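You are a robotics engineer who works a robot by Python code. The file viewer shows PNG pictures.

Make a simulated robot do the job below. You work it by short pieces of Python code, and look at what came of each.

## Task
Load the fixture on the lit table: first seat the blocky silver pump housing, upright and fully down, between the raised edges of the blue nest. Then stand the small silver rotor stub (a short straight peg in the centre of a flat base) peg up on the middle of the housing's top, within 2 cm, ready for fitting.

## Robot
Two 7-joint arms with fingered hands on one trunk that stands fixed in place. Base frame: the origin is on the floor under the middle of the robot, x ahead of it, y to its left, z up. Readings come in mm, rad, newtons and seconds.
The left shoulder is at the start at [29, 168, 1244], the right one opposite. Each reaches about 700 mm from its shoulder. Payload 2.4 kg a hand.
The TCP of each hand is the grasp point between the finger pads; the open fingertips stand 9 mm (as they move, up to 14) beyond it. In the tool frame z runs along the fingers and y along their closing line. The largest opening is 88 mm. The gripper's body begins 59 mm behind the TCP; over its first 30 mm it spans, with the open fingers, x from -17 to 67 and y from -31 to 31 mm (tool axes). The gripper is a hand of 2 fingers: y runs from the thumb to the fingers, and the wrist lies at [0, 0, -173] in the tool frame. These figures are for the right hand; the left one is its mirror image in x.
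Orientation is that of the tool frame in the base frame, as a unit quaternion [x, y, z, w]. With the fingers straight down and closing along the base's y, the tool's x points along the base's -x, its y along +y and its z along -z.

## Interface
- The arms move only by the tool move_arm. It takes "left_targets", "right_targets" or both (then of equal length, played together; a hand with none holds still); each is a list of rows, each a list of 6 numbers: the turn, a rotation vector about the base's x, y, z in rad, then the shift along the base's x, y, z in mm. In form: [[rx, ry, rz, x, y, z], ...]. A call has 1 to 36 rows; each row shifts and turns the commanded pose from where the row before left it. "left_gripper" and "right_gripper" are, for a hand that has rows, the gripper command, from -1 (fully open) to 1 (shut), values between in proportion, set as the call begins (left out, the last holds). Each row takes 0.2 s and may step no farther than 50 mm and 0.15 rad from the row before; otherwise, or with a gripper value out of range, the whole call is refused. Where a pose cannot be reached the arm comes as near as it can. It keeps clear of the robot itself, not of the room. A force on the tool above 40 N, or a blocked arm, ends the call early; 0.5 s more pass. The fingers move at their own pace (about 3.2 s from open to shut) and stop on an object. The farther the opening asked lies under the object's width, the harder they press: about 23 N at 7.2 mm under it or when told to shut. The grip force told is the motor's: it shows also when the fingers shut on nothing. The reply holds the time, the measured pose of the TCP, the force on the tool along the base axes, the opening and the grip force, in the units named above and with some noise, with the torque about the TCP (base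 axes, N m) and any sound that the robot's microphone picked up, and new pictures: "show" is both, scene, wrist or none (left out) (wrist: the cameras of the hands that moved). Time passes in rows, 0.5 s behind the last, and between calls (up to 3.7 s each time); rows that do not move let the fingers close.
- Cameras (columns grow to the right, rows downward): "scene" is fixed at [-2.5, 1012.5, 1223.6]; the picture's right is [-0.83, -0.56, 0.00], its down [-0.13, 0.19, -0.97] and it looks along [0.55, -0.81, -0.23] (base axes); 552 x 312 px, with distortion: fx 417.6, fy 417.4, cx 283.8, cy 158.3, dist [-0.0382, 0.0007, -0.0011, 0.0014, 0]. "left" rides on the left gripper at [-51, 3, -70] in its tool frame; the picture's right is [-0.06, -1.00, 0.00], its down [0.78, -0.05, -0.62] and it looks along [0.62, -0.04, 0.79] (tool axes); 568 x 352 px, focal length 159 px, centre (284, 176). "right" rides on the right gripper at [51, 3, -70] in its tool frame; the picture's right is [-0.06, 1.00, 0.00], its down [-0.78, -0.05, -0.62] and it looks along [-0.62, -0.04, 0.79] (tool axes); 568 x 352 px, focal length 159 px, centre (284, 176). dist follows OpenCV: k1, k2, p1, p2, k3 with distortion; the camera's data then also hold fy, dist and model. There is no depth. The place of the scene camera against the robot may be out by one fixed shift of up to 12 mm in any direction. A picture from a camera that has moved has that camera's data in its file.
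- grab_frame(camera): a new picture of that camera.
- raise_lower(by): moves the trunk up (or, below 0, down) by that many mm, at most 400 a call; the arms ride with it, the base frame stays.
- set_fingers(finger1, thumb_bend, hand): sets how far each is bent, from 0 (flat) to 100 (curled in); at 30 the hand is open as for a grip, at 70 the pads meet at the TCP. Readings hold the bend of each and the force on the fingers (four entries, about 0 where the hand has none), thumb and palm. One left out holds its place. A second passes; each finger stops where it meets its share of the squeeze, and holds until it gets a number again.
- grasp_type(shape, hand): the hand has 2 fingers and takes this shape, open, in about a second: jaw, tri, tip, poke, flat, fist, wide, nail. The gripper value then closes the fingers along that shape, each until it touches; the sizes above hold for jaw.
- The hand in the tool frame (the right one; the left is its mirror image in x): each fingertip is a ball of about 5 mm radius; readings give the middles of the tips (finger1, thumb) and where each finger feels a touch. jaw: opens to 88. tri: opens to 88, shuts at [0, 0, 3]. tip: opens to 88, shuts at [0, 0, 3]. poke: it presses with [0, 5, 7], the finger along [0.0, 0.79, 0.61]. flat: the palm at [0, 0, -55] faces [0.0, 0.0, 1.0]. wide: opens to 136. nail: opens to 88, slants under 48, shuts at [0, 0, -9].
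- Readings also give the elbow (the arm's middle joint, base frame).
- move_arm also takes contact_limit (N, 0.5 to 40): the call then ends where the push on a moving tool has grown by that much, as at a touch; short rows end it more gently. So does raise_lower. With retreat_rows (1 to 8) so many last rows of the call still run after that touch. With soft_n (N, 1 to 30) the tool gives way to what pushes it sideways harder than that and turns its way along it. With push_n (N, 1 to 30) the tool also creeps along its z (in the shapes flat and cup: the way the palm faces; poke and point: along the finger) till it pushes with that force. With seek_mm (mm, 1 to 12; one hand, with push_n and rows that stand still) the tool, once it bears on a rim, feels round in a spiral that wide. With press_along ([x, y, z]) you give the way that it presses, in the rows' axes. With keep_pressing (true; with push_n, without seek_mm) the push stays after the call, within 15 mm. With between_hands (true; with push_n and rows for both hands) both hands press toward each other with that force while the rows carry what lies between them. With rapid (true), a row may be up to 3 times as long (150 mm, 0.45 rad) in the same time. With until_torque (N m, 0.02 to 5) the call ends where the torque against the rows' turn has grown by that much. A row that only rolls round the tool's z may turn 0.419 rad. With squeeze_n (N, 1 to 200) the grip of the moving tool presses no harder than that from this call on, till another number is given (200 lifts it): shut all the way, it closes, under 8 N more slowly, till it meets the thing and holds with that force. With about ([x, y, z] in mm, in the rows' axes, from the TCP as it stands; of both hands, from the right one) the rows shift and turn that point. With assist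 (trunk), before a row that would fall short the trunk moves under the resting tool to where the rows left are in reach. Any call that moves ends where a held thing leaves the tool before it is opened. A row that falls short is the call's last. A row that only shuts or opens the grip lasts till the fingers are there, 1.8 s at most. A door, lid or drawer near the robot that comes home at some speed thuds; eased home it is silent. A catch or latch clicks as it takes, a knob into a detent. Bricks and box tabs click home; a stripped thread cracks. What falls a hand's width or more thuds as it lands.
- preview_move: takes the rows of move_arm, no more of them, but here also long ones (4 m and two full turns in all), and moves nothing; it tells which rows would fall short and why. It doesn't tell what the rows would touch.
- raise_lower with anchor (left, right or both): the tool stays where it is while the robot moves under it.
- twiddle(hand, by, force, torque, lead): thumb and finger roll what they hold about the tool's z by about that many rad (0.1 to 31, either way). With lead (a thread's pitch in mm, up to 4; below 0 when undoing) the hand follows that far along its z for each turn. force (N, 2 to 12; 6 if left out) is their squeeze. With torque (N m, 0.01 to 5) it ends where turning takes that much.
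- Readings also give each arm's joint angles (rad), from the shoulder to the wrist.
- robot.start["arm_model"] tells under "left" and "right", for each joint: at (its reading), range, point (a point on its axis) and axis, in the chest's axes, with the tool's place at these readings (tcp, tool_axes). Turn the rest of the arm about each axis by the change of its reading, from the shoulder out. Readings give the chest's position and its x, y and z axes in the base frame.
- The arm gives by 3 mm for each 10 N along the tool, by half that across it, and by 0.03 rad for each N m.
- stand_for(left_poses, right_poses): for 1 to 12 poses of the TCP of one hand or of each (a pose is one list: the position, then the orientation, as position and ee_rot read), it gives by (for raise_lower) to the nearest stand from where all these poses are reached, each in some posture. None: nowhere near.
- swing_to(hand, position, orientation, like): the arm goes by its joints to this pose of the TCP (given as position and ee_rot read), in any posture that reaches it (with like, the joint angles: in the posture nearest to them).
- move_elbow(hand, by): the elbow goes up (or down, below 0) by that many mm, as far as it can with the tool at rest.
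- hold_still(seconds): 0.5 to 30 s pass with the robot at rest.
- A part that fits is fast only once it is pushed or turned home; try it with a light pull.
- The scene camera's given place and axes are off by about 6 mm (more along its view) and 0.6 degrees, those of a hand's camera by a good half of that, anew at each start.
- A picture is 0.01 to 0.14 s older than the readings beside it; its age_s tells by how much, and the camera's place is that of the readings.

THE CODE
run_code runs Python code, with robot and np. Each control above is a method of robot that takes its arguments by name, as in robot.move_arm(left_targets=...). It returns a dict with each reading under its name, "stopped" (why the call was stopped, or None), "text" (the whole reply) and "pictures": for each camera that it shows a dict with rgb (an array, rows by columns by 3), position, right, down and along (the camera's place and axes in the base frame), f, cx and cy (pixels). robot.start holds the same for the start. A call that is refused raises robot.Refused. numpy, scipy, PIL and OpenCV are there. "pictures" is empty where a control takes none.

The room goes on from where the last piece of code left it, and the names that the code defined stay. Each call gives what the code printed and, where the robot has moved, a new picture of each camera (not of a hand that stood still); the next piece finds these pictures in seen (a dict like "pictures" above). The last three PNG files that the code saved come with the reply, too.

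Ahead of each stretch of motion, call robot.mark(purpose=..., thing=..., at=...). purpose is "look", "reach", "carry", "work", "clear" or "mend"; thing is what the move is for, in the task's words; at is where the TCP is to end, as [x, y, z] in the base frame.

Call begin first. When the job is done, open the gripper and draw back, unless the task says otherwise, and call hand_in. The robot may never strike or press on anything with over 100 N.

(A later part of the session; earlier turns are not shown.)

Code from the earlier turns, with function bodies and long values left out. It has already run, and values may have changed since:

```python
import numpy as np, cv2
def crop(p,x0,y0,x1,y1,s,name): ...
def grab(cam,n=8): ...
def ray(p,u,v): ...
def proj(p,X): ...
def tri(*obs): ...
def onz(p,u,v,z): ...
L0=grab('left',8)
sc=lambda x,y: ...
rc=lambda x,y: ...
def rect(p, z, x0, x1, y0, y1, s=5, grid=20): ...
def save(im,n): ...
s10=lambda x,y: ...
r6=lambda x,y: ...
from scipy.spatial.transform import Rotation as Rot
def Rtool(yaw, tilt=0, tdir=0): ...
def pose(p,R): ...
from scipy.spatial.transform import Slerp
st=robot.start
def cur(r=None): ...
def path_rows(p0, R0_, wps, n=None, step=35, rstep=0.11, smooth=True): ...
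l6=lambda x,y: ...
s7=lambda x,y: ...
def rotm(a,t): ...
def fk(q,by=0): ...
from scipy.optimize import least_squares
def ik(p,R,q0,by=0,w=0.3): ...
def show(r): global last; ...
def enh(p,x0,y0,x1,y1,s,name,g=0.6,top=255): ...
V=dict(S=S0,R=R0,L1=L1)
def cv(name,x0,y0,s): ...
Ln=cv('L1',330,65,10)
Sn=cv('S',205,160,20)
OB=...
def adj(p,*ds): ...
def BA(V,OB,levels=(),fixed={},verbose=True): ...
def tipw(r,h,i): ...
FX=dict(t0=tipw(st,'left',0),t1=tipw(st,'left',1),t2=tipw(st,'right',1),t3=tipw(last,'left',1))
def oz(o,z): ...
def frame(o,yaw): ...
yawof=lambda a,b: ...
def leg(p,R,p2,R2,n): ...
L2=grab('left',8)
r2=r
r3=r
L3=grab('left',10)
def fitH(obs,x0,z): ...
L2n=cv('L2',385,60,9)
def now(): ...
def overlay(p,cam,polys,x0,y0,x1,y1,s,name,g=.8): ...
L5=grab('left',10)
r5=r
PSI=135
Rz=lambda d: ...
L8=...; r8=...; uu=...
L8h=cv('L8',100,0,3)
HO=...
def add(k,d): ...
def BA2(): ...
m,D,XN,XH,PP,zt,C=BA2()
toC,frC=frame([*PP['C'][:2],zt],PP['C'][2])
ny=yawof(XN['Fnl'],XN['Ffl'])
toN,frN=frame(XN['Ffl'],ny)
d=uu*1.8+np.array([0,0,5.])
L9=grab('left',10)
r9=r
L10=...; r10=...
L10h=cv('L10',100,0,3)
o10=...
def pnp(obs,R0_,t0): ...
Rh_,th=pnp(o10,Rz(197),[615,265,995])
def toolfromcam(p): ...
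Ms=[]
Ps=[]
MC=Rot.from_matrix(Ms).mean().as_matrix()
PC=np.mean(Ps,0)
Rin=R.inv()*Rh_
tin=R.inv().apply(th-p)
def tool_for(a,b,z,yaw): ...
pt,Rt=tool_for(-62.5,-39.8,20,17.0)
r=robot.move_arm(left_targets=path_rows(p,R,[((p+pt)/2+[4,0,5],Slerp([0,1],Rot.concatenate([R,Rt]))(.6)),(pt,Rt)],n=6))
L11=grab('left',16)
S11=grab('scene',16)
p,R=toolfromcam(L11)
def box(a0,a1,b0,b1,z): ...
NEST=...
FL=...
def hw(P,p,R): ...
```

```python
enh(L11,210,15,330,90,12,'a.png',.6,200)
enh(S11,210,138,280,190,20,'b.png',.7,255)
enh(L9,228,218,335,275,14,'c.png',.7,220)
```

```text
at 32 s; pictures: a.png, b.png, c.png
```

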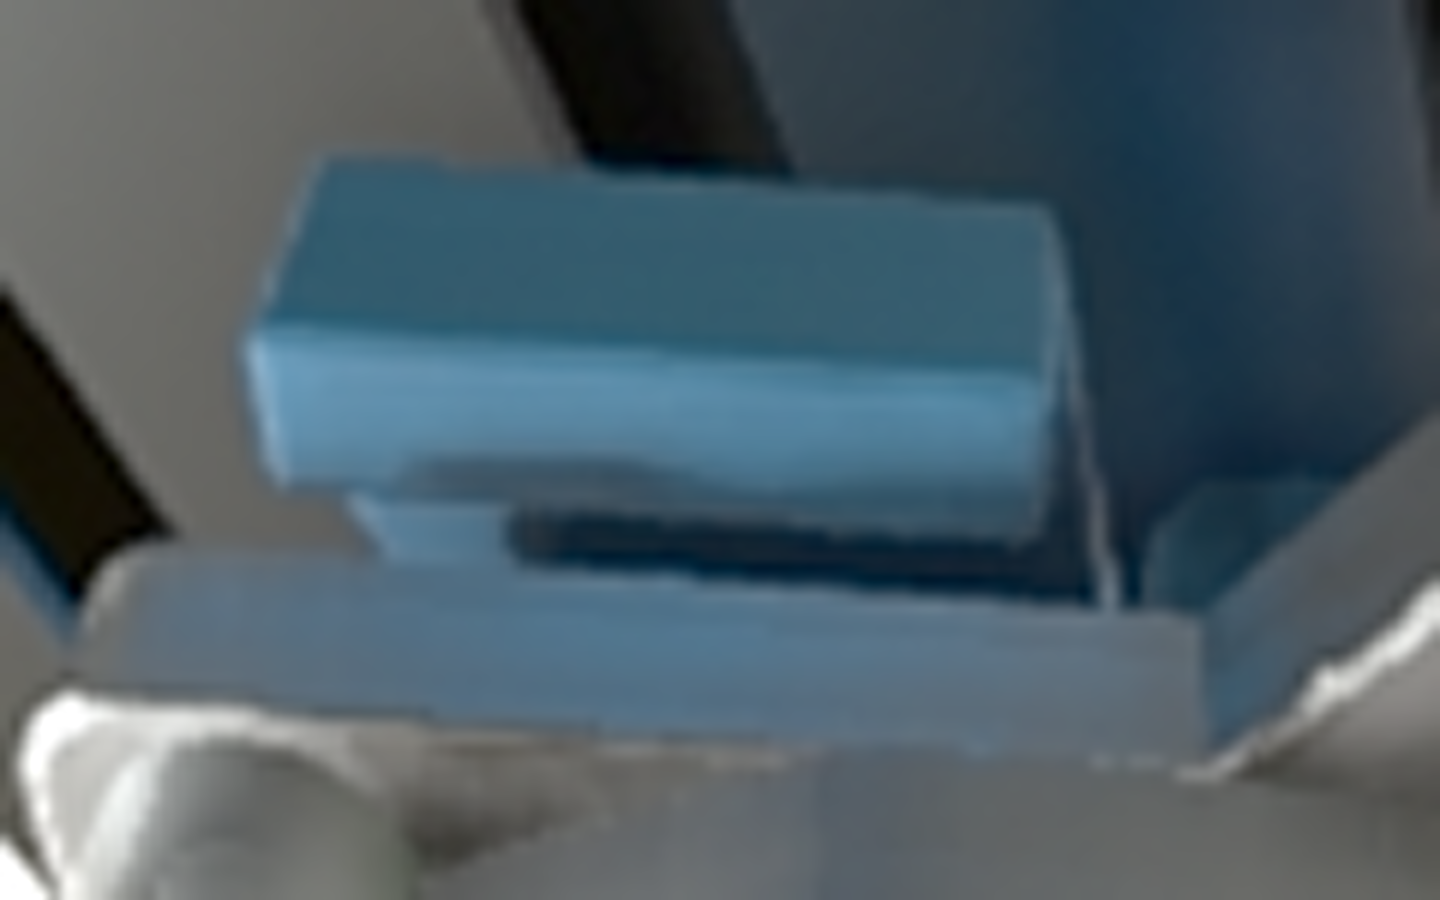

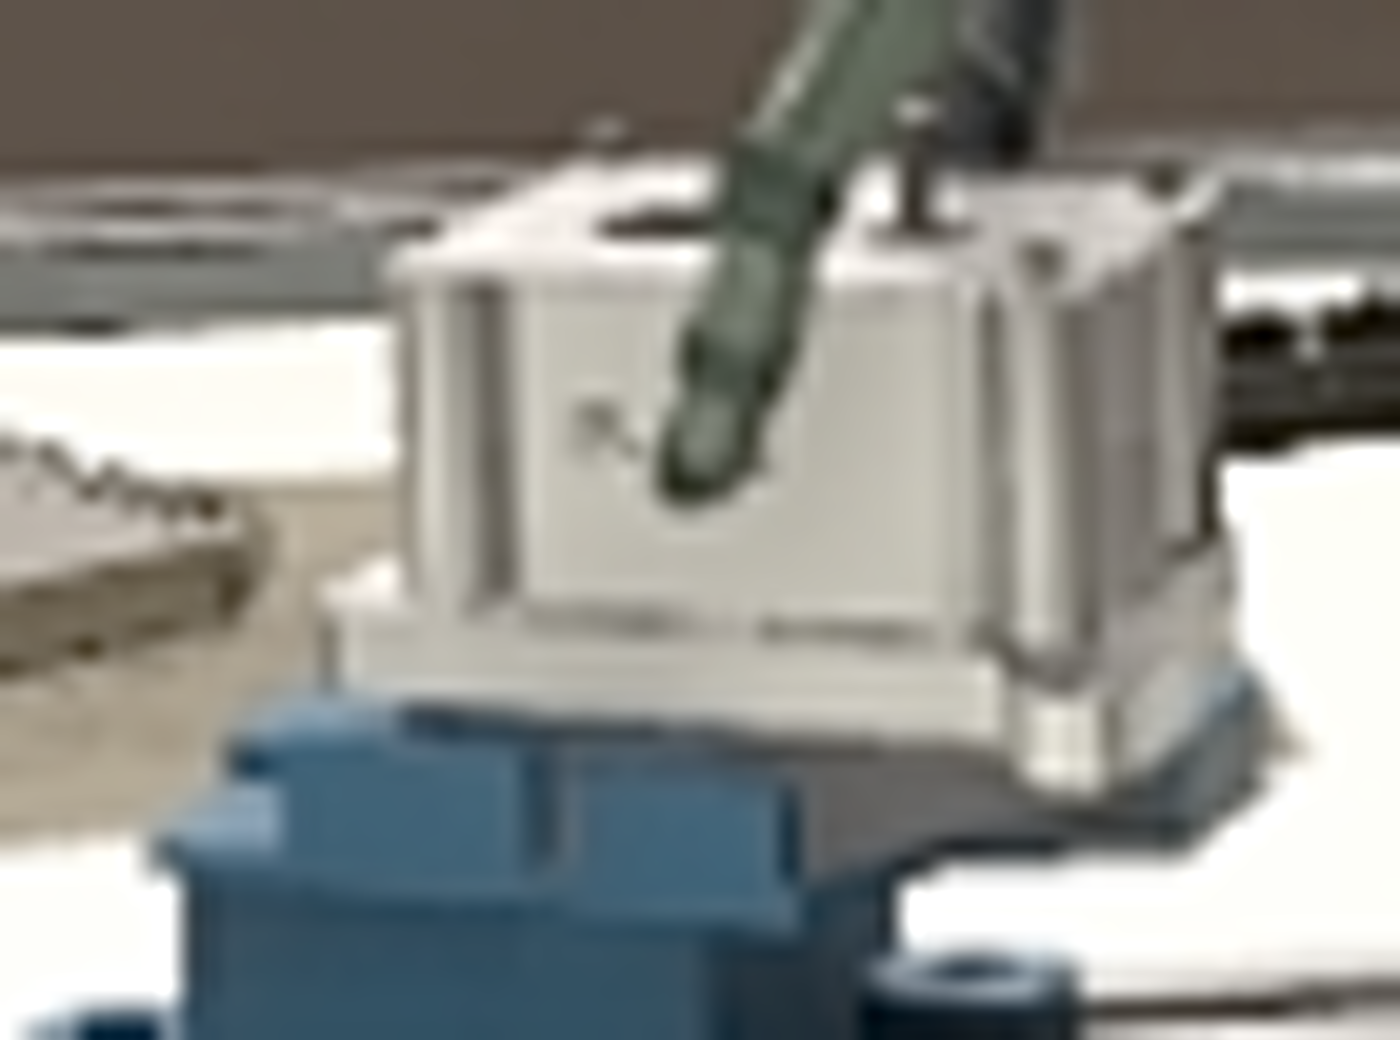

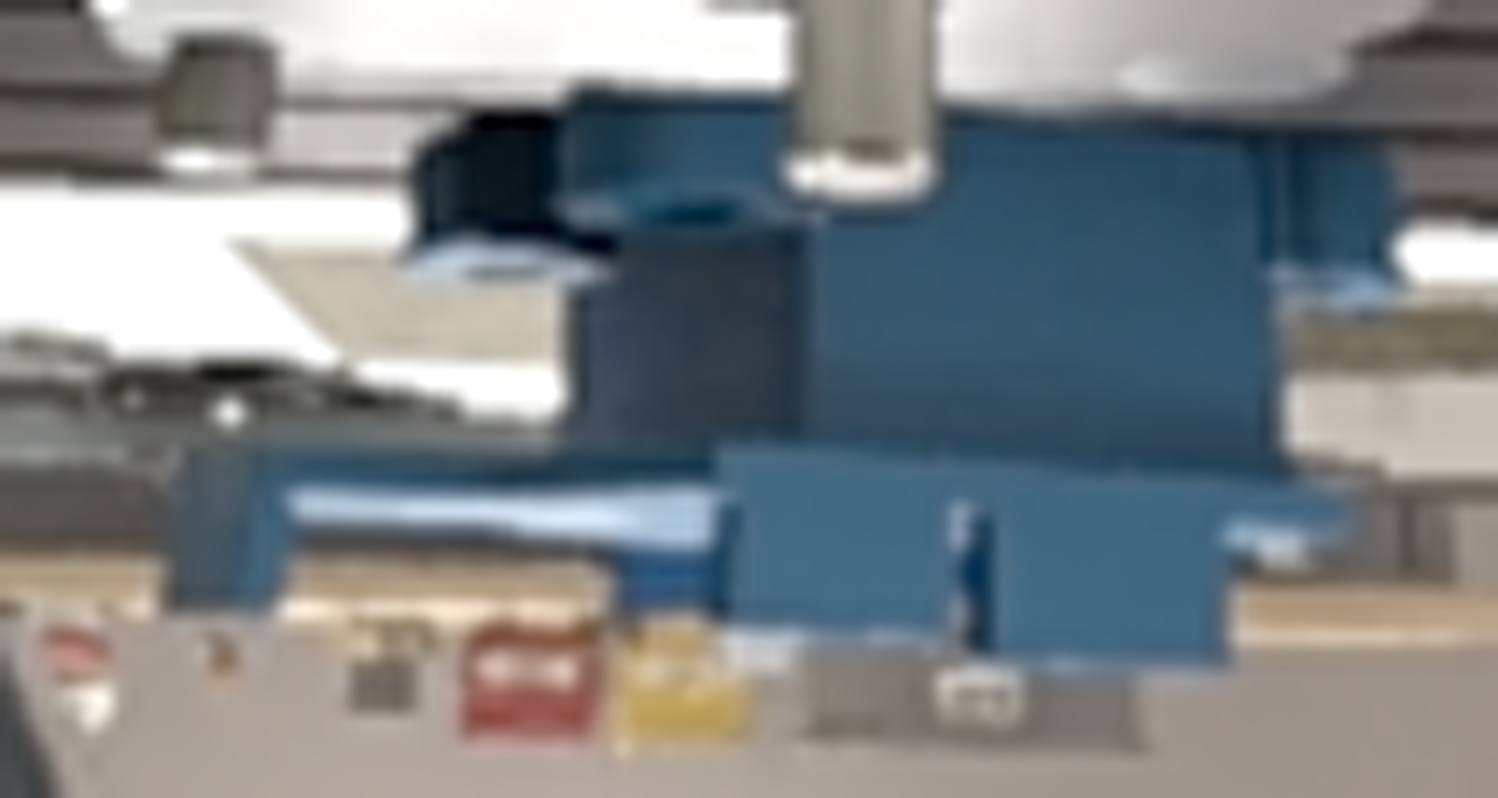

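```python
V.update(L9=L9,L11=L11)
L11n=cv('L11',210,15,12);S11h=cv('S',210,138,20);L9n=cv('L9',228,218,14);L11h=cv('L11',100,0,3)
NO={n:list(o) for n,o in OB.items() if n not in HO and n not in FX}
def addn(d):
    for n,o in d.items(): NO.setdefault(n,[]).append(o)
addn(dict(Cil=L11n(1038,545),Cir=L11n(275,487),Col=L11n(1050,376),Cor=L11n(243,325),Colb=L11n(1055,207),Corb=L11n(320,155)))
addn(dict(Bni=Ln(297,625),Bfi=Ln(425,438),Ani=Ln(457,402),Eil=Ln(698,283),Dnb=Ln(810,825,.5),Colb=Ln(262,1035,.3)))
addn(dict(Dnb=L2n(512,822),Col=L2n(103,877),Cir=L2n(130,950),Bni=L2n(420,680),Ani=L2n(733,603)))
addn(dict(Cil=L9n(283,608),Cilb=L9n(287,488),Cor=L9n(165,607),Bno=L9n(730,628),Bfo=L9n(945,637),Ano=L9n(988,660),Afo=L9n(1228,668),Ffl=L9n(1345,523),Col=Sn(1285,305)))
for n in HO: HO[n]=[e for e in HO[n] if e[0]!='D']
print('in-hand shift',cv2.phaseCorrelate(L10['rgbf'][165:215,230:340].mean(2),L11['rgbf'][165:215,230:340].mean(2)))
add('D',{n:('L11',)+o[1:] for n,o in o10.items() if n!='c3'});add('D',dict(c3=L11n(1198,620)))
if len(HO['c3'])==1: add('C',dict(c3=L8h(627,210)))
add('D',dict(pintop=S11h(915,108),pinh=S11h(915,236),sB=S11h(603,127),c0=S11h(322,700,.6),sR=S11h(1043,228,.5),sL=S11h(1162,155,.5)))
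XNl={n:np.array(toN(v)) for n,v in XN.items()}
XNl.update(Cir=[-109,-64,12],Col=[-113,-37,12],Colb=[-113,-37,-3],Corb=[-113,-64,-3],Bni=[-78,-5,13],Bfi=[-53,-5,13],Ani=[-48,-5,14],Eil=[-15,-22,6],Dnb=[-52,-74,0])
EQ={0:['Ffl Eol Eor','Fnl Bno Bni','Bfo Bfi','Ano Ani','Dni Dnb','Eil Eir','Cil Cir Cilb','Col Cor Colb Corb'],
    1:['Ffl Fnl Bno Bfo Ano Afo','Bni Bfi Ani','Dni Dfi Dnb','Eol Eil','Eir Eor','Cil Col Cilb Colb','Cir Cor Corb'],
    2:['Ffl Fnl Fr1 Cilb Dnb','Bno Bfo Bni Bfi','Ano Afo Ani','Dni Dfi','Eol Eil Eir Eor','Cil Cir Col Cor','Colb Corb']}
def BA3(sp=1.0):
    vs=list(V);nn=list(NO);hn=list(HO);pk=['A','B','B2','C']
    p,R=toolfromcam(L11);RD0=R*Rin
    x0=np.r_[m,np.zeros(6*len(vs)),np.ravel([XNl[n] for n in nn]),np.ravel([XH[n] for n in hn]),np.ravel([PP[k] for k in pk]),zt,XN['Ffl'],ny,0,0,0,hw([0,0,0],p,R)]
    x0[6:12]=D[0]
    def un(x):
        i=6+6*len(vs);mm=x[:6];DD=x[6:i].reshape(-1,6)
        N=dict(zip(nn,x[i:i+3*len(nn)].reshape(-1,3)));i+=3*len(nn)
        H=dict(zip(hn,x[i:i+3*len(hn)].reshape(-1,3)));i+=3*len(hn)
        Pp=dict(zip(pk,x[i:i+12].reshape(-1,3)));i+=12
        return mm,DD,N,H,Pp,x[i],x[i+1:i+5],(Rot.from_rotvec(x[i+5:i+8],degrees=True)*RD0,x[i+8:i+11]),{v:(adj(V[v],mm,DD[j]) if v[0]=='L' else adj(V[v],DD[j])) for j,v in enumerate(vs)}
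    def f(x):
        mm,DD,N,H,Pp,z,npose,PD,Cc=un(x);res=[mm/np.array([2,2,2,.3,.3,.3])]
        for i,v in enumerate(vs): res.append(DD[i]/np.array({'S':[7,7,8,.5,.5,.5],'R':[2,2,2,.35,.35,.35],'L':[sp,sp,sp,.2,.2,.2]}[v[0]]))
        for ax,gs in EQ.items():
            for g in gs:
                zz=np.array([N[n][ax] for n in g.split()]);res.append((zz-zz.mean())/.15)
        for lv in (('big','pinh','h1','h2'),('c0','c1','c3')):
            zz=np.array([H[n][2] for n in lv]);res.append((zz-zz.mean())/.15)
        res+= [H['c1']*20,N['Ffl']*20,[(H['big'][1]-H['pinh'][1])*3,H['c0'][0]*5]]
        for n in FX:
            v,u,w_,wt=OB[n][0];res.append((proj(Cc[v],FX[n])[0]-[u,w_])/.9)
        fn=frame(npose[:3],npose[3])[1]
        for n in nn:
            for v,u,w_,wt in NO[n]: res.append((proj(Cc[v],fn(N[n]))[0]-[u,w_])*wt/.35)
        F={k:frame([Pp[k][0],Pp[k][1],z],Pp[k][2])[1] for k in pk};MD=PD[0].as_matrix();F['D']=lambda P:MD@P+PD[1]
        for n in hn:
            for k,(v,u,w_,wt) in HO[n]: res.append((proj(Cc[v],F[k](H[n]))[0]-[u,w_])*wt/.35)
        return np.concatenate(res)
    r=least_squares(f,x0,max_nfev=12);print('rms',np.sqrt(np.mean(r.fun**2)),np.abs(r.fun).max())
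    return un(r.x)
m3,D3,N3,H3,PP3,zt3,npose,PD,C3=BA3()
print('mount',m3.round(2),zt3,npose.round(1));print(dict(zip(V,D3.round(2).tolist())))
print({k:v.round(1).tolist() for k,v in N3.items()});print({k:v.round(1).tolist() for k,v in H3.items()})
toN3,frN3=frame(npose[:3],npose[3])
print('housing ypr',PD[0].as_euler('ZYX',degrees=True))
Lf,Wf=H3['c3'][0],H3['c0'][1]
for P in ([0,0,0],[0,Wf,0],[Lf,0,0],[Lf,Wf,0],[Lf/2,Wf/2,0]): print(toN3(PD[0].apply(P)+PD[1]))
```

```text
in-hand shift ((-0.029178529208337523, 0.0060383942527622025), 0.995701382001241)
rms 0.6338217961659545 2.55154866302658
mount [-0.08 -1.98 -2.9  -0.28 -0.13  0.06] 883.4506584217953 [641.7 339.1 945.1  17.8]
{'S': [3.16, 7.06, -1.12, -0.35, -0.17, 0.56], 'R': [0.22, -0.22, 0.64, 0.01, 0.01, -0.05], 'L1': [-0.04, -0.76, 0.52, 0.22, -0.02, -0.05], 'L2': [0.24, 0.6, -0.54, -0.22, 0.01, 0.05], 'L4': [0.05, 0.29, -0.6, 0.02, -0.01, -0.02], 'L5': [-0.01, -0.45, 0.9, -0.09, -0.09, -0.05], 'L8': [0.01, -0.4, 0.23, -0.09, 0.03, 0.06], 'L9': [0.13, 0.17, -0.05, -0.05, -0.01, 0.09], 'L11': [-0.4, 0.07, -1.19, 0.08, 0.04, -0.06]}
{'Ffl': [-0.0, -0.0, -0.0], 'Fnl': [-78.2, 0.1, -0.1], 'Bno': [-78.0, 0.1, 12.5], 'Bfo': [-52.9, 0.0, 12.5], 'Ano': [-48.0, -0.0, 14.2], 'Afo': [-17.5, -0.0, 14.2], 'Dni': [-52.8, -73.9, 10.3], 'Dfi': [-9.0, -73.9, 10.3], 'Eol': [-0.1, -22.4, 6.2], 'Eir': [-15.7, -69.5, 6.2], 'ear': [-77.8, -13.3, -26.8], 'Eor': [-0.0, -69.3, 6.0], 'Fr1': [-65.8, -70.0, -0.1], 'Cil': [-109.5, -36.1, 11.4], 'Cor': [-114.4, -65.6, 11.2], 'Cilb': [-109.7, -36.1, -0.0], 'ear2': [11.4, -13.8, -26.7], 'Cir': [-109.6, -65.6, 11.3], 'Col': [-114.6, -36.2, 11.3], 'Colb': [-114.5, -36.0, -3.6], 'Corb': [-114.5, -65.5, -3.6], 'Bni': [-78.0, -4.7, 12.6], 'Bfi': [-52.8, -4.6, 12.6], 'Ani': [-48.0, -4.6, 14.1], 'Eil':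 [-15.7, -22.3, 6.1], 'Dnb': [-52.8, -73.9, -0.1]}
{'big': [32.2, -35.1, 50.8], 'pinh': [62.0, -35.1, 51.0], 'h1': [36.3, -11.2, 50.9], 'h2': [52.2, -51.9, 50.8], 'lug': [95.1, -74.4, 11.4], 'pintop': [62.3, -35.2, 65.5], 'c0': [0.0, -65.9, 0.0], 'c1': [-0.0, -0.0, 0.0], 'sL': [83.2, -7.4, 56.4], 'sR': [86.1, -59.2, 56.0], 'sB': [13.4, -7.4, 56.3], 'disc': [12.7, -58.4, 49.8], 'c3': [89.3, -41.2, 0.0]}
housing ypr [-1.62541799e+02  1.12408549e-01 -5.31472993e-02]
[-20.8 -71.8  17.4]
[-20.4  -5.8  17.4]
[-110.1  -71.3   17.2]
[-109.7   -5.4   17.3]
[-65.2 -38.6  17.3]
at 32 s; pictures: none, as the robot has not moved
```

```python
d=frN3([2.5,-0.7,0])-frN3([0,0,0])
p,R=toolfromcam(L11);p11=p.copy()
robot.mark(purpose='carry',thing='pump housing',at=list(map(float,p+d+[0,0,-17.3])))
rows=[[0,0,0.004,d[0],d[1],-0.5],[0,0,0,0,0,-1.5]]+[[0,0,0,0,0,-2.5]]*5+[[0,0,0,0,0,-1.5]]*4
r=robot.move_arm(left_targets=rows,contact_limit=5);show(r)
L12=grab('left',16);S12=grab('scene',16)
p,R=toolfromcam(L12);print('moved',toN3(p)-toN3(p11))
enh(L12,180,0,440,150,6,'a.png',.6,220);enh(S12,200,130,290,210,14,'b.png',.7)
```

```text
stopped in row 11 (left hand): the force on the tool changed by as much as was asked; the commanded pose now lies on the row's line, as far along as the tool got t 35.1
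  position [590.7, 281.6, 981.7]
  ee_rot [0.969, 0.147, 0.195, -0.026]
  wrist_force [1.0, 0.4, -3.8]
  ft_torque [-0.07, 0.0, 0.02]
  finger_gap 56.2
  grip_force 23.1
  finger forces [22.1, 0.0, 0.0, 0.0, 22.6, 0.1]
  fingertips [[-0.6, 33.5, 4.0], [0.1, -32.5, 2.8]]
  joint angles [1.442, 0.585, -1.127, 0.892, -2.112, 1.372, 2.122]
  elbow [274.3, 295.1, 1114.3]
moved [  2.6  -2.5 -14.6]
at 35 s; pictures: scene, left, a.png, b.png
```

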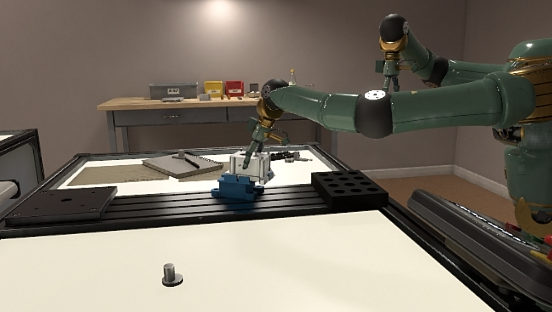

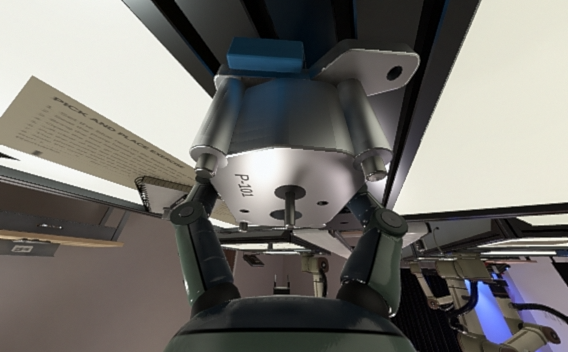

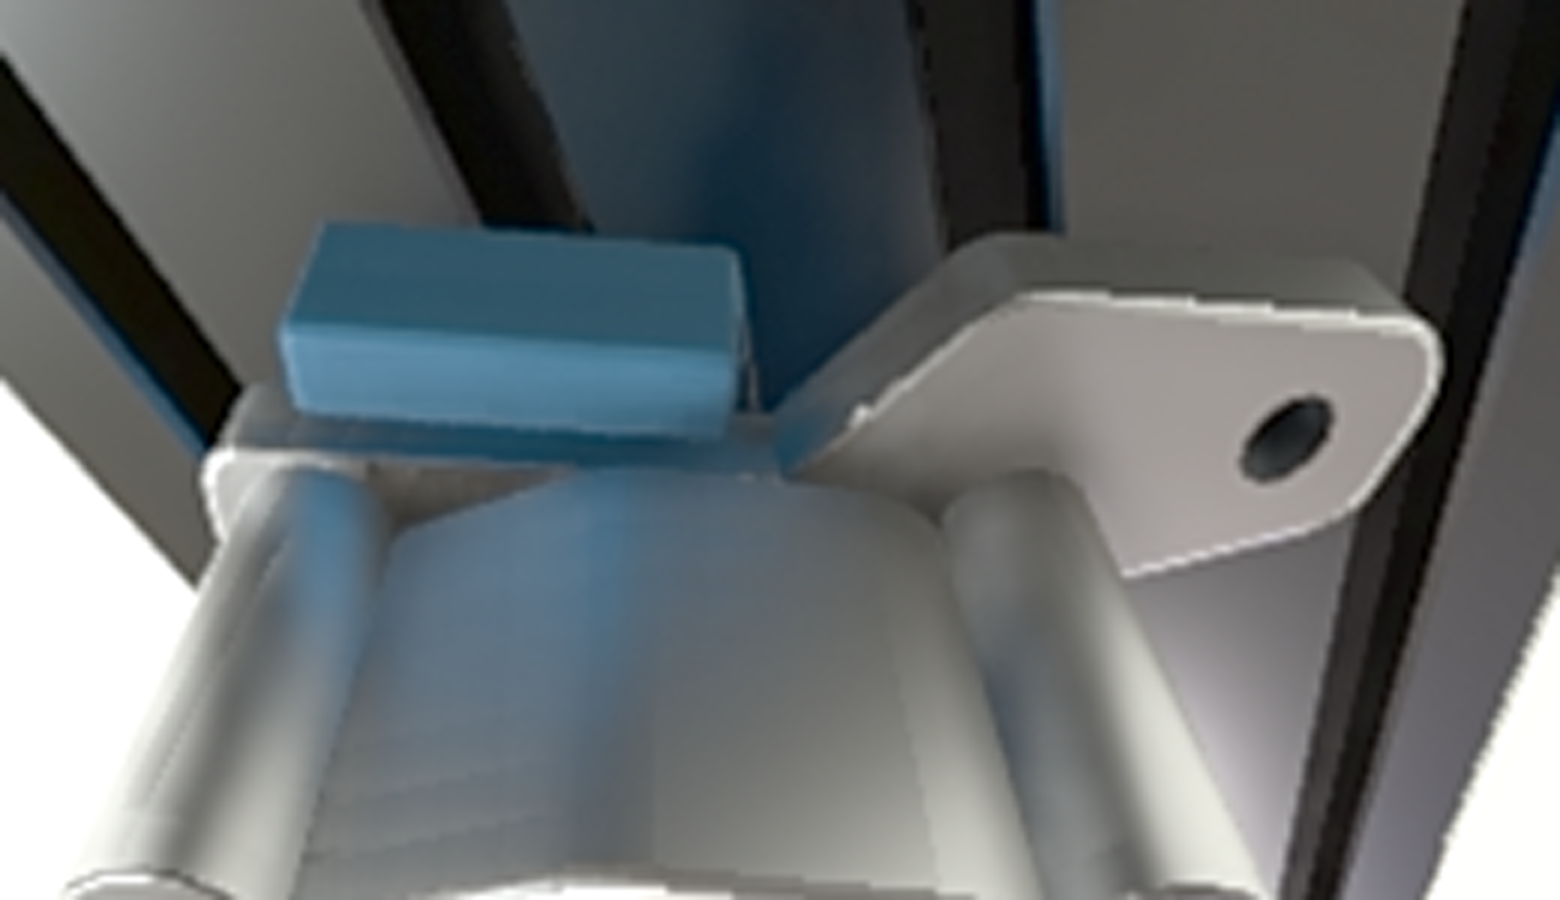

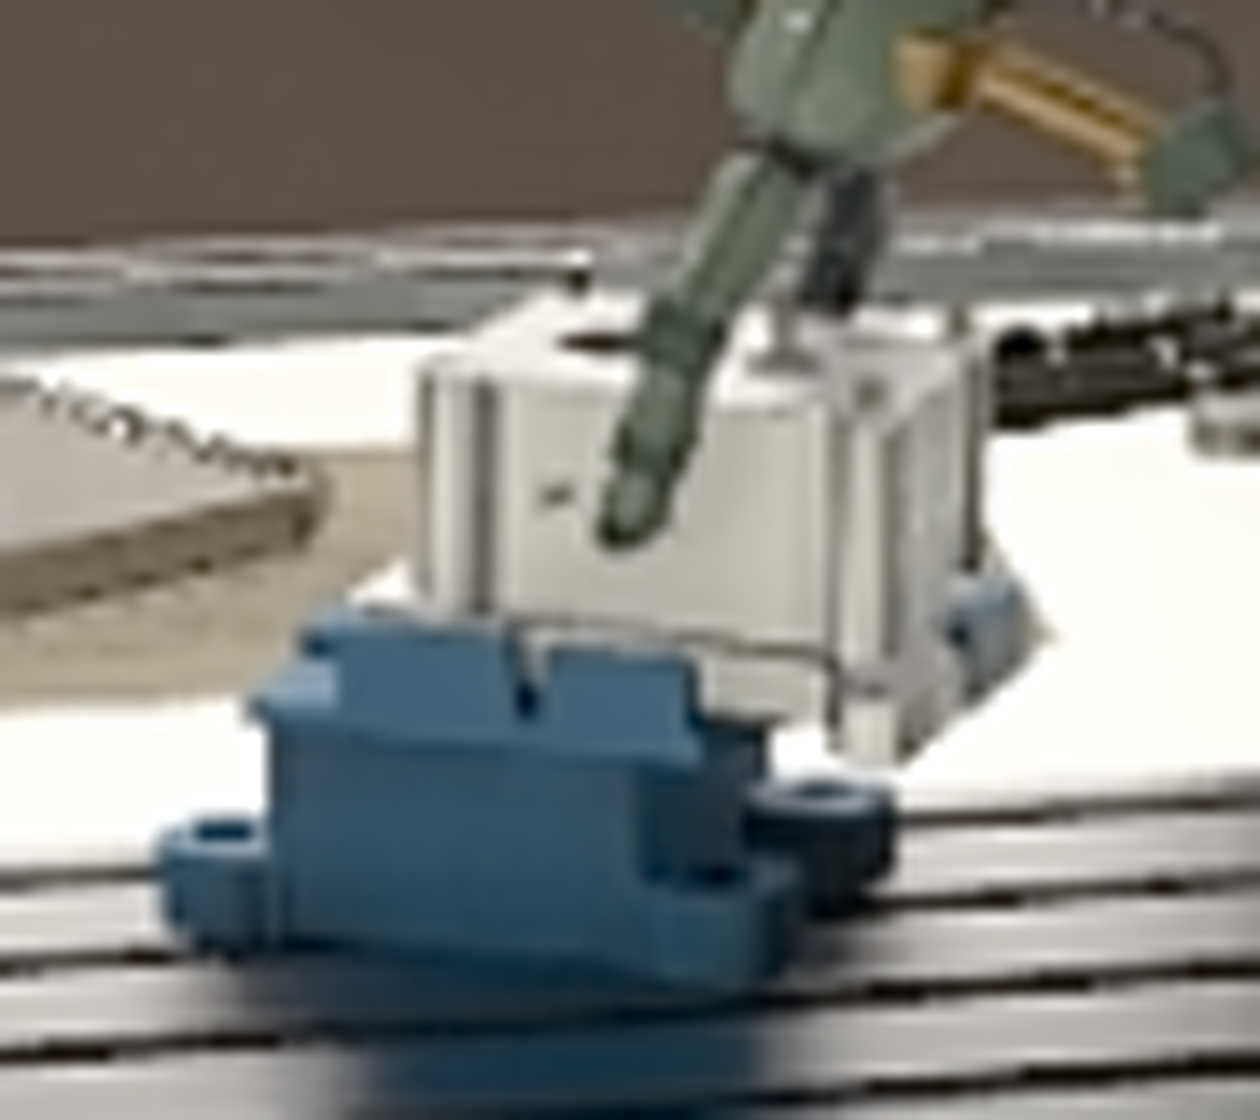

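```python
enh(L12,180,130,400,240,7,'a.png',.8);enh(L11,180,130,400,240,7,'b.png',.8)
```

```text
at 35 s; pictures: a.png, b.png
```

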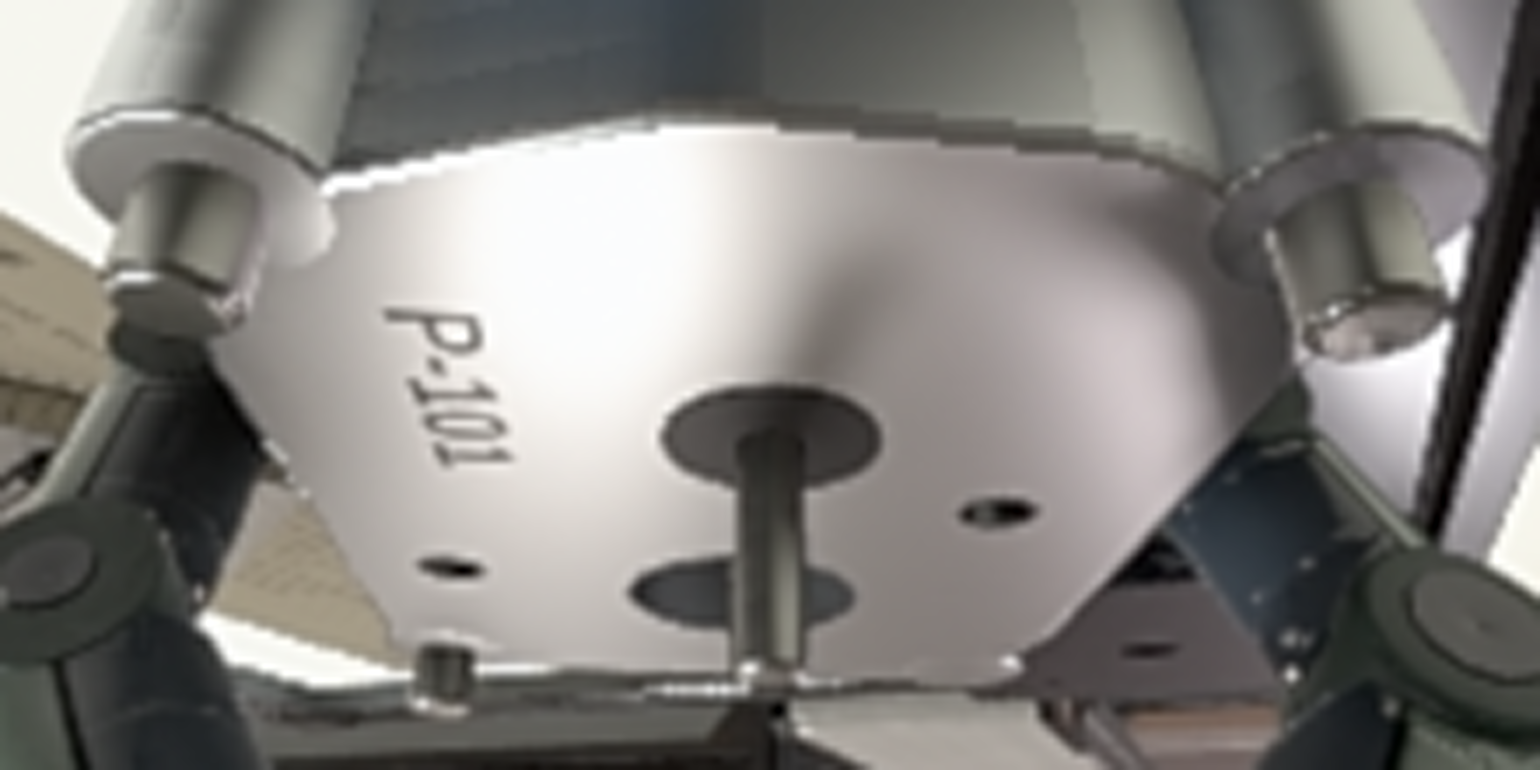

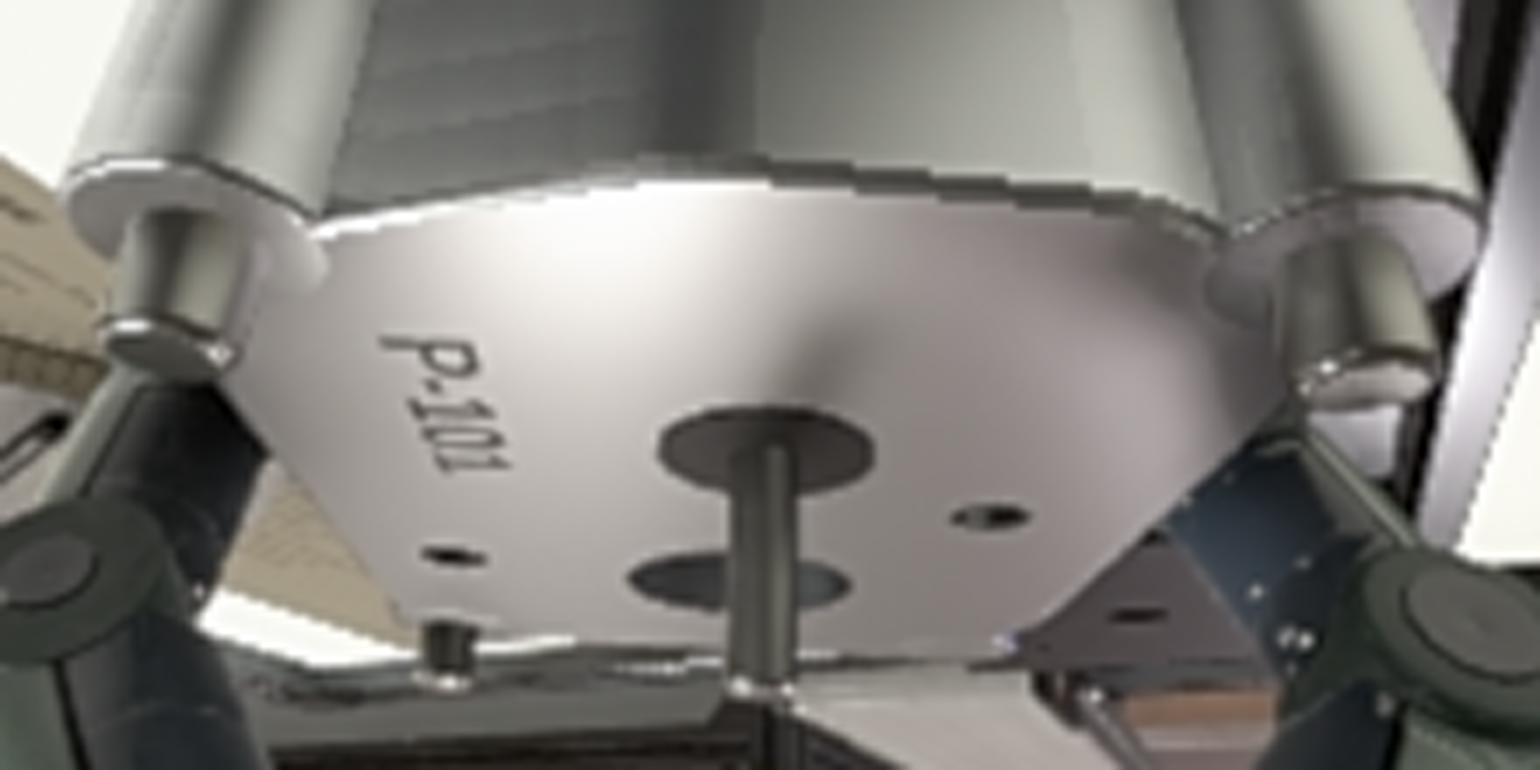

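```python
m=m3;XH=H3;C.update(C3);toN,frN=toN3,frN3;ny=npose[3]
D11=D3[list(V).index('L11')]
def locate(name,pic,nobs):
    c0=adj(pic,m,D11)
    def f(d):
        c=adj(c0,d);return np.r_[np.concatenate([(proj(c,frN(N3[n]))[0]-o[1:3])/.35 for n,o in nobs.items()]),d/np.array([.5,.5,.5,.08,.08,.08])]
    r=least_squares(f,np.zeros(6));print('cam corr',r.x.round(2),np.abs(r.fun).max().round(1));C[name]=adj(c0,r.x)
def report(Rh_,th):
    print('ypr',(Rz(ny+180).inv()*Rh_).as_euler('ZYX',degrees=True).round(2))
    for n,P in dict(farR=[0,0,0],farL=[0,Wf,0],nearR=[Lf,0,0],nearL=[Lf,Wf,0],mid=[Lf/2,Wf/2,0]).items(): print(' ',n,toN(Rh_.apply(P)+th))
a=cv('L12',180,0,6);b=cv('L12',180,130,7)
locate('L12',L12,dict(Cil=a(728,441),Cir=a(296,412),Col=a(741,352),Cor=a(277,321),Colb=a(739,247),Corb=a(322,221)))
o12=dict(big=b(742,595),pinh=b(770,441),h1=b(452,567),h2=b(999,512),pintop=b(768,682),sL=b(173,305),sR=b(1378,329),sB=b(441,708),lug=a(1287,438),c3=a(775,413))
Rh_,th=pnp(o12,Rz(197),[630,265,948]);report(Rh_,th)
a=cv('L11',180,0,6);b=cv('L11',180,130,7)
o11=dict(big=b(740,582),pinh=b(766,452),h1=b(454,556),h2=b(990,516),pintop=b(763,692),sL=b(168,352),sR=b(1364,382),sB=b(445,682),lug=a(1315,437),c3=a(778,400))
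report(*pnp(o11,Rz(197),[630,265,965]))
```

```text
cam corr [ 0.56 -0.46 -0.17  0.03  0.    0.01] 1.7
pnp res 0.81
ypr [-0.29  3.28  0.06]
  farR [-16.7 -73.6   5.5]
  farL [-16.3  -7.7   5.5]
  nearR [-105.8  -73.2    0.4]
  nearL [-105.5   -7.2    0.4]
  mid [-61.1 -40.4   3. ]
pnp res 0.63
ypr [-0.17 -0.16 -0.24]
  farR [-20.6 -71.6  17. ]
  farL [-20.4  -5.6  17.2]
  nearR [-110.   -71.3   17.2]
  nearL [-109.8   -5.4   17.5]
  mid [-65.2 -38.5  17.2]
at 35 s; pictures: none, as the robot has not moved
```

```python
p12,R12=toolfromcam(L12)
dN=lambda a,b,z:frN([a,b,z])-frN([0,0,0])
robot.mark(purpose='work',thing='pump housing',at=list(map(float,p12+dN(-1.4,1,-3))))
r=robot.move_arm(left_targets=[[0,0,0.002,*dN(-1.6,.5,1.0)],[0,0,0.002,*dN(-1.7,.5,0)]]);show(r)
L13=grab('left',16);S13=grab('scene',16)
p,R=toolfromcam(L13);print('moved',toN(p)-toN(p12))
enh(L13,180,0,440,150,6,'a.png',.6,220);enh(L13,180,130,400,240,7,'b.png',.8);enh(S13,200,130,290,210,14,'c.png',.7)
```

```text
None t 35.8
  position [588.6, 282.4, 980.5]
  ee_rot [0.969, 0.147, 0.194, -0.027]
  wrist_force [0.1, 0.5, -6.8]
  ft_torque [0.01, 0.01, -0.01]
  finger_gap 56.2
  grip_force 23.0
  finger forces [22.5, 0.0, 0.0, 0.1, 22.4, 0.0]
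  fingertips [[-0.6, 33.5, 4.0], [0.1, -32.5, 2.8]]
  joint angles [1.436, 0.602, -1.127, 0.925, -2.112, 1.379, 2.136]
  elbow [272.0, 300.3, 1116.1]
moved [-3.5  2.7  0. ]
at 36 s; pictures: scene, a.png, b.png, c.png
```

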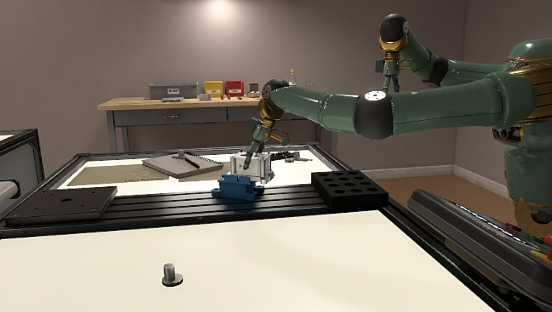

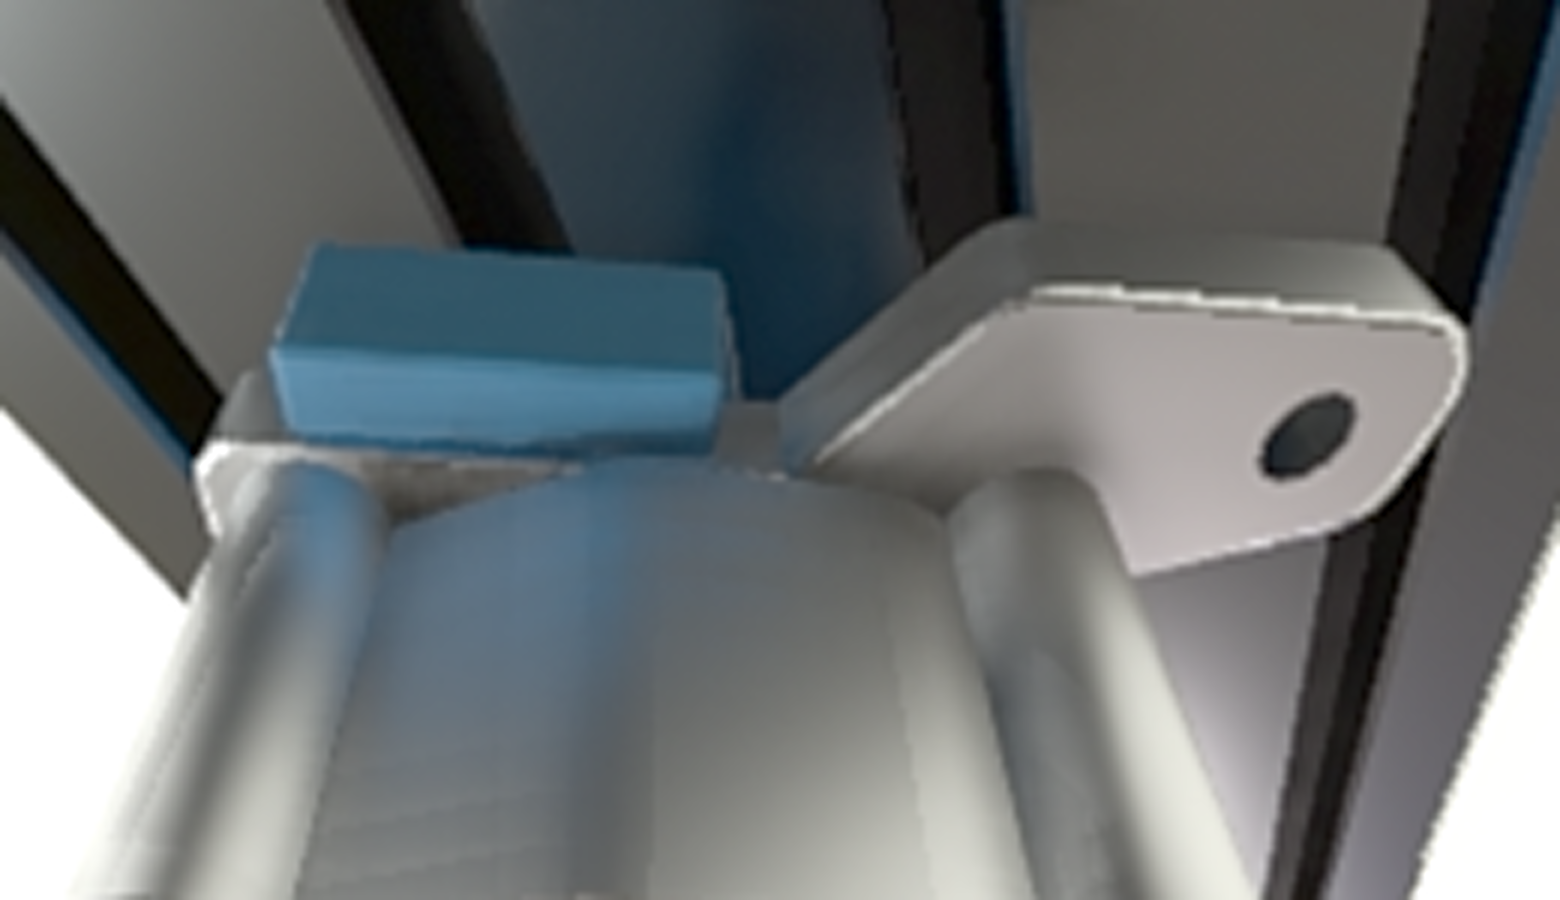

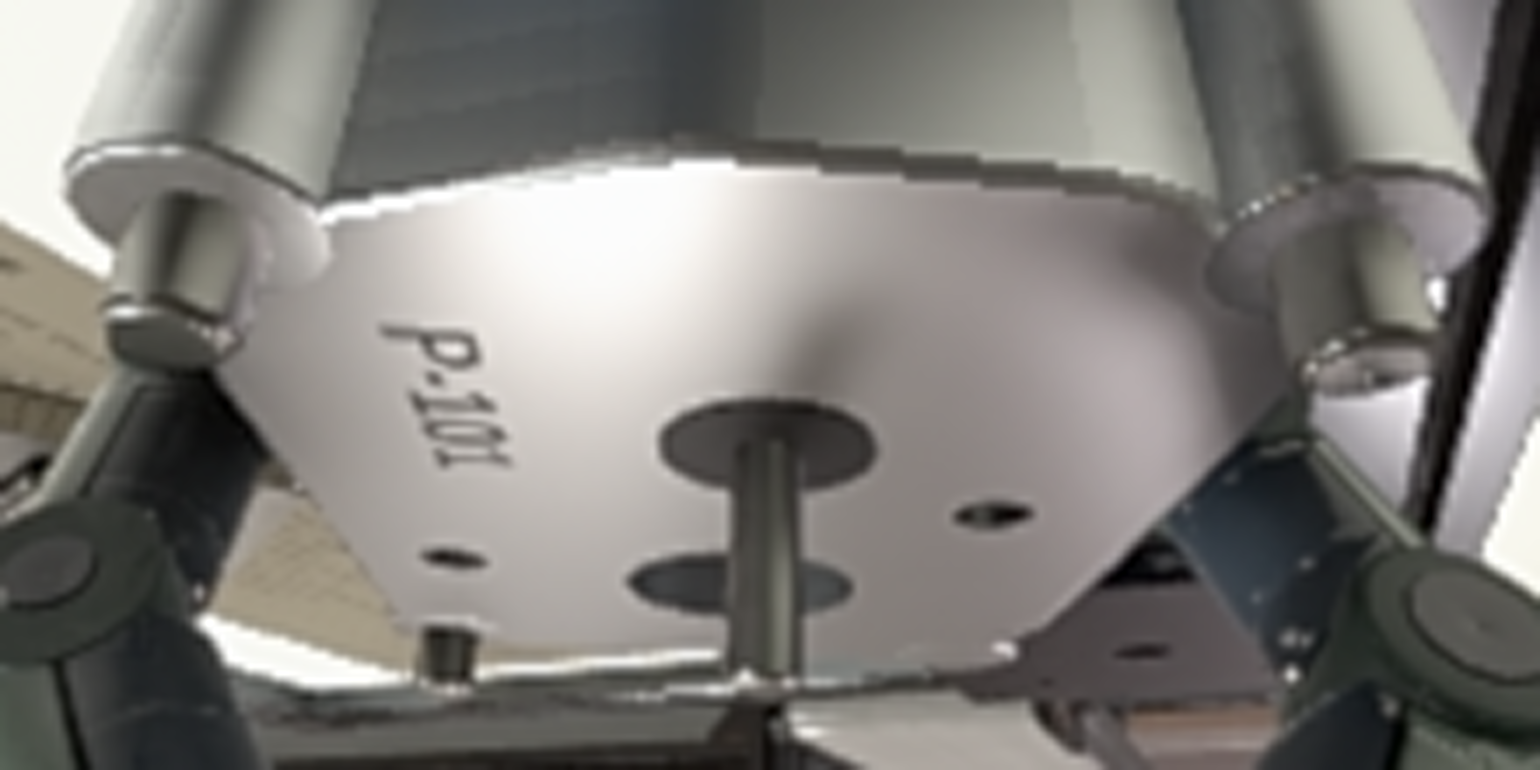

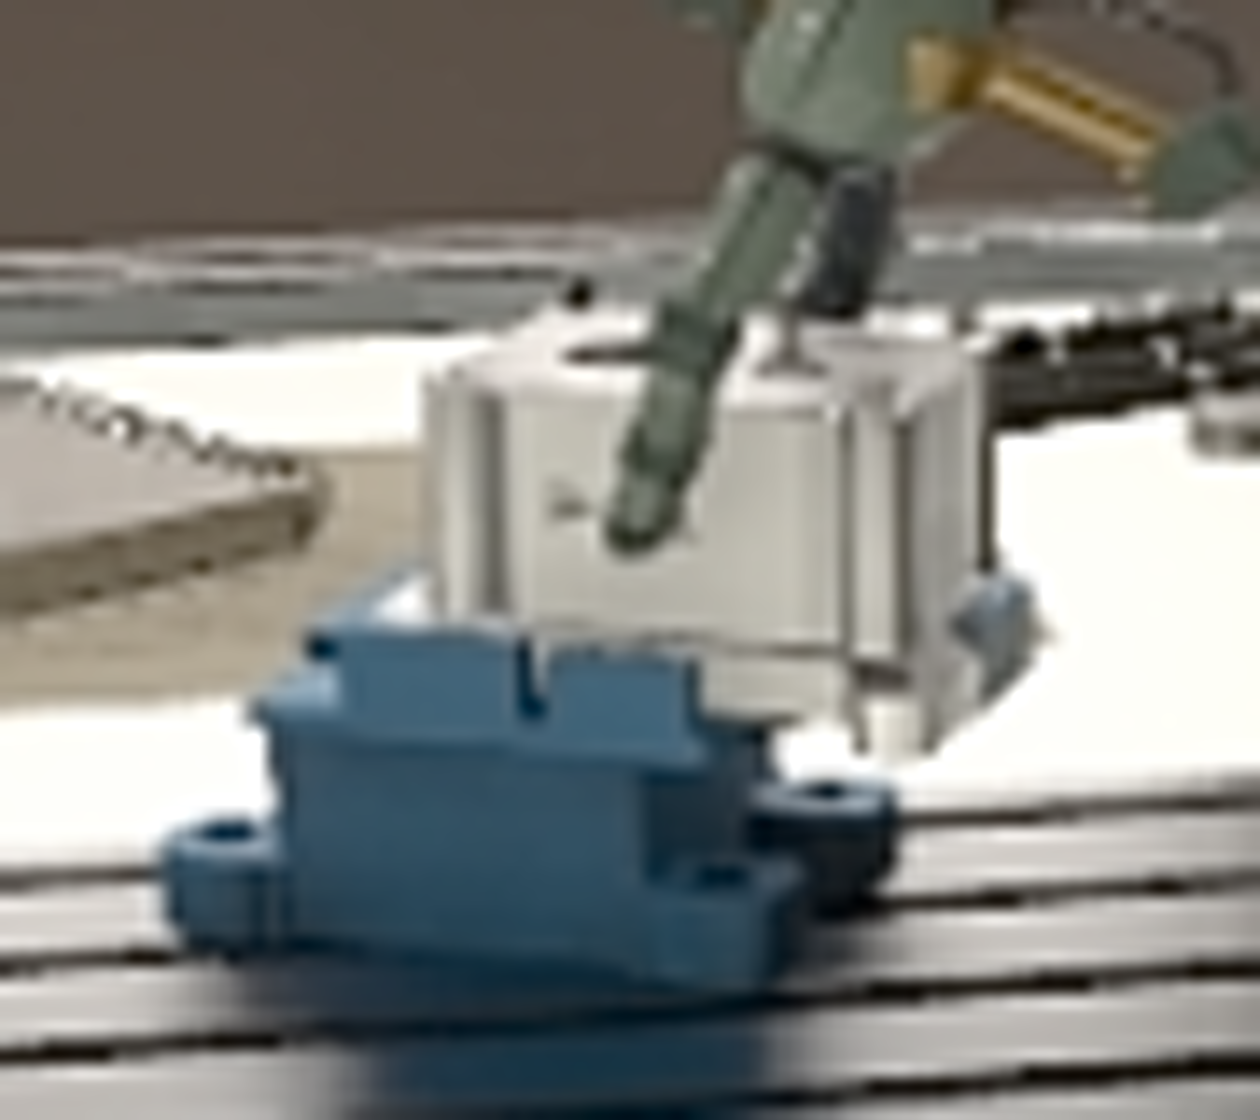

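```python
a=cv('L13',180,0,6);b=cv('L13',180,130,7)
locate('L13',L13,dict(Cil=a(712,462),Cir=a(288,432),Col=a(724,374),Cor=a(269,345),Colb=a(722,270),Corb=a(314,242)))
o13=dict(big=b(740,584),pinh=b(767,447),h1=b(454,558),h2=b(993,514),pintop=b(765,686),sL=b(170,337),sR=b(1370,365),sB=b(444,688),lug=a(1308,436),c3=a(778,402))
report(*pnp(o13,Rz(197),[630,265,948]))
p13=toolfromcam(L13)[0]
r=robot.move_arm(left_targets=[[0,0,0,*dN(.4,-.5,-1.5)],[0,0,0,*dN(.3,-.3,-1.5)],[0,0,0,0,0,-1.3],[0,0,0,0,0,-1.2]],contact_limit=11);show(r)
L14=grab('left',16);S14=grab('scene',16)
p,R=toolfromcam(L14);print('moved',toN(p)-toN(p13),toN(p)-toN(p11))
enh(L14,180,0,440,150,6,'a.png',.6,220);enh(L14,180,130,400,240,7,'b.png',.8);enh(S14,200,130,290,210,14,'c.png',.7)
```

```text
cam corr [-1.08  0.59  1.33 -0.04 -0.04 -0.02] 2.7
pnp res 0.65
ypr [-0.14  0.8  -0.11]
  farR [-19.6 -72.4   3.2]
  farL [-19.4  -6.4   3.3]
  nearR [-108.9  -72.1    2. ]
  nearL [-108.7   -6.2    2.1]
  mid [-64.1 -39.3   2.7]
None t 36.9
  position [589.0, 280.4, 979.3]
  ee_rot [0.969, 0.147, 0.195, -0.026]
  wrist_force [1.1, 0.7, -1.9]
  ft_torque [-0.07, -0.01, 0.01]
  finger_gap 56.2
  grip_force 22.8
  finger forces [22.4, 0.1, 0.1, 0.0, 22.5, 0.0]
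  fingertips [[-0.6, 33.5, 4.0], [0.1, -32.5, 2.8]]
  joint angles [1.429, 0.599, -1.127, 0.922, -2.114, 1.37, 2.138]
  elbow [271.0, 298.6, 1112.2]
moved [ 0.5 -2.8 -2. ] [ -0.4  -2.6 -16.6]
at 37 s; pictures: scene, a.png, b.png, c.png
```

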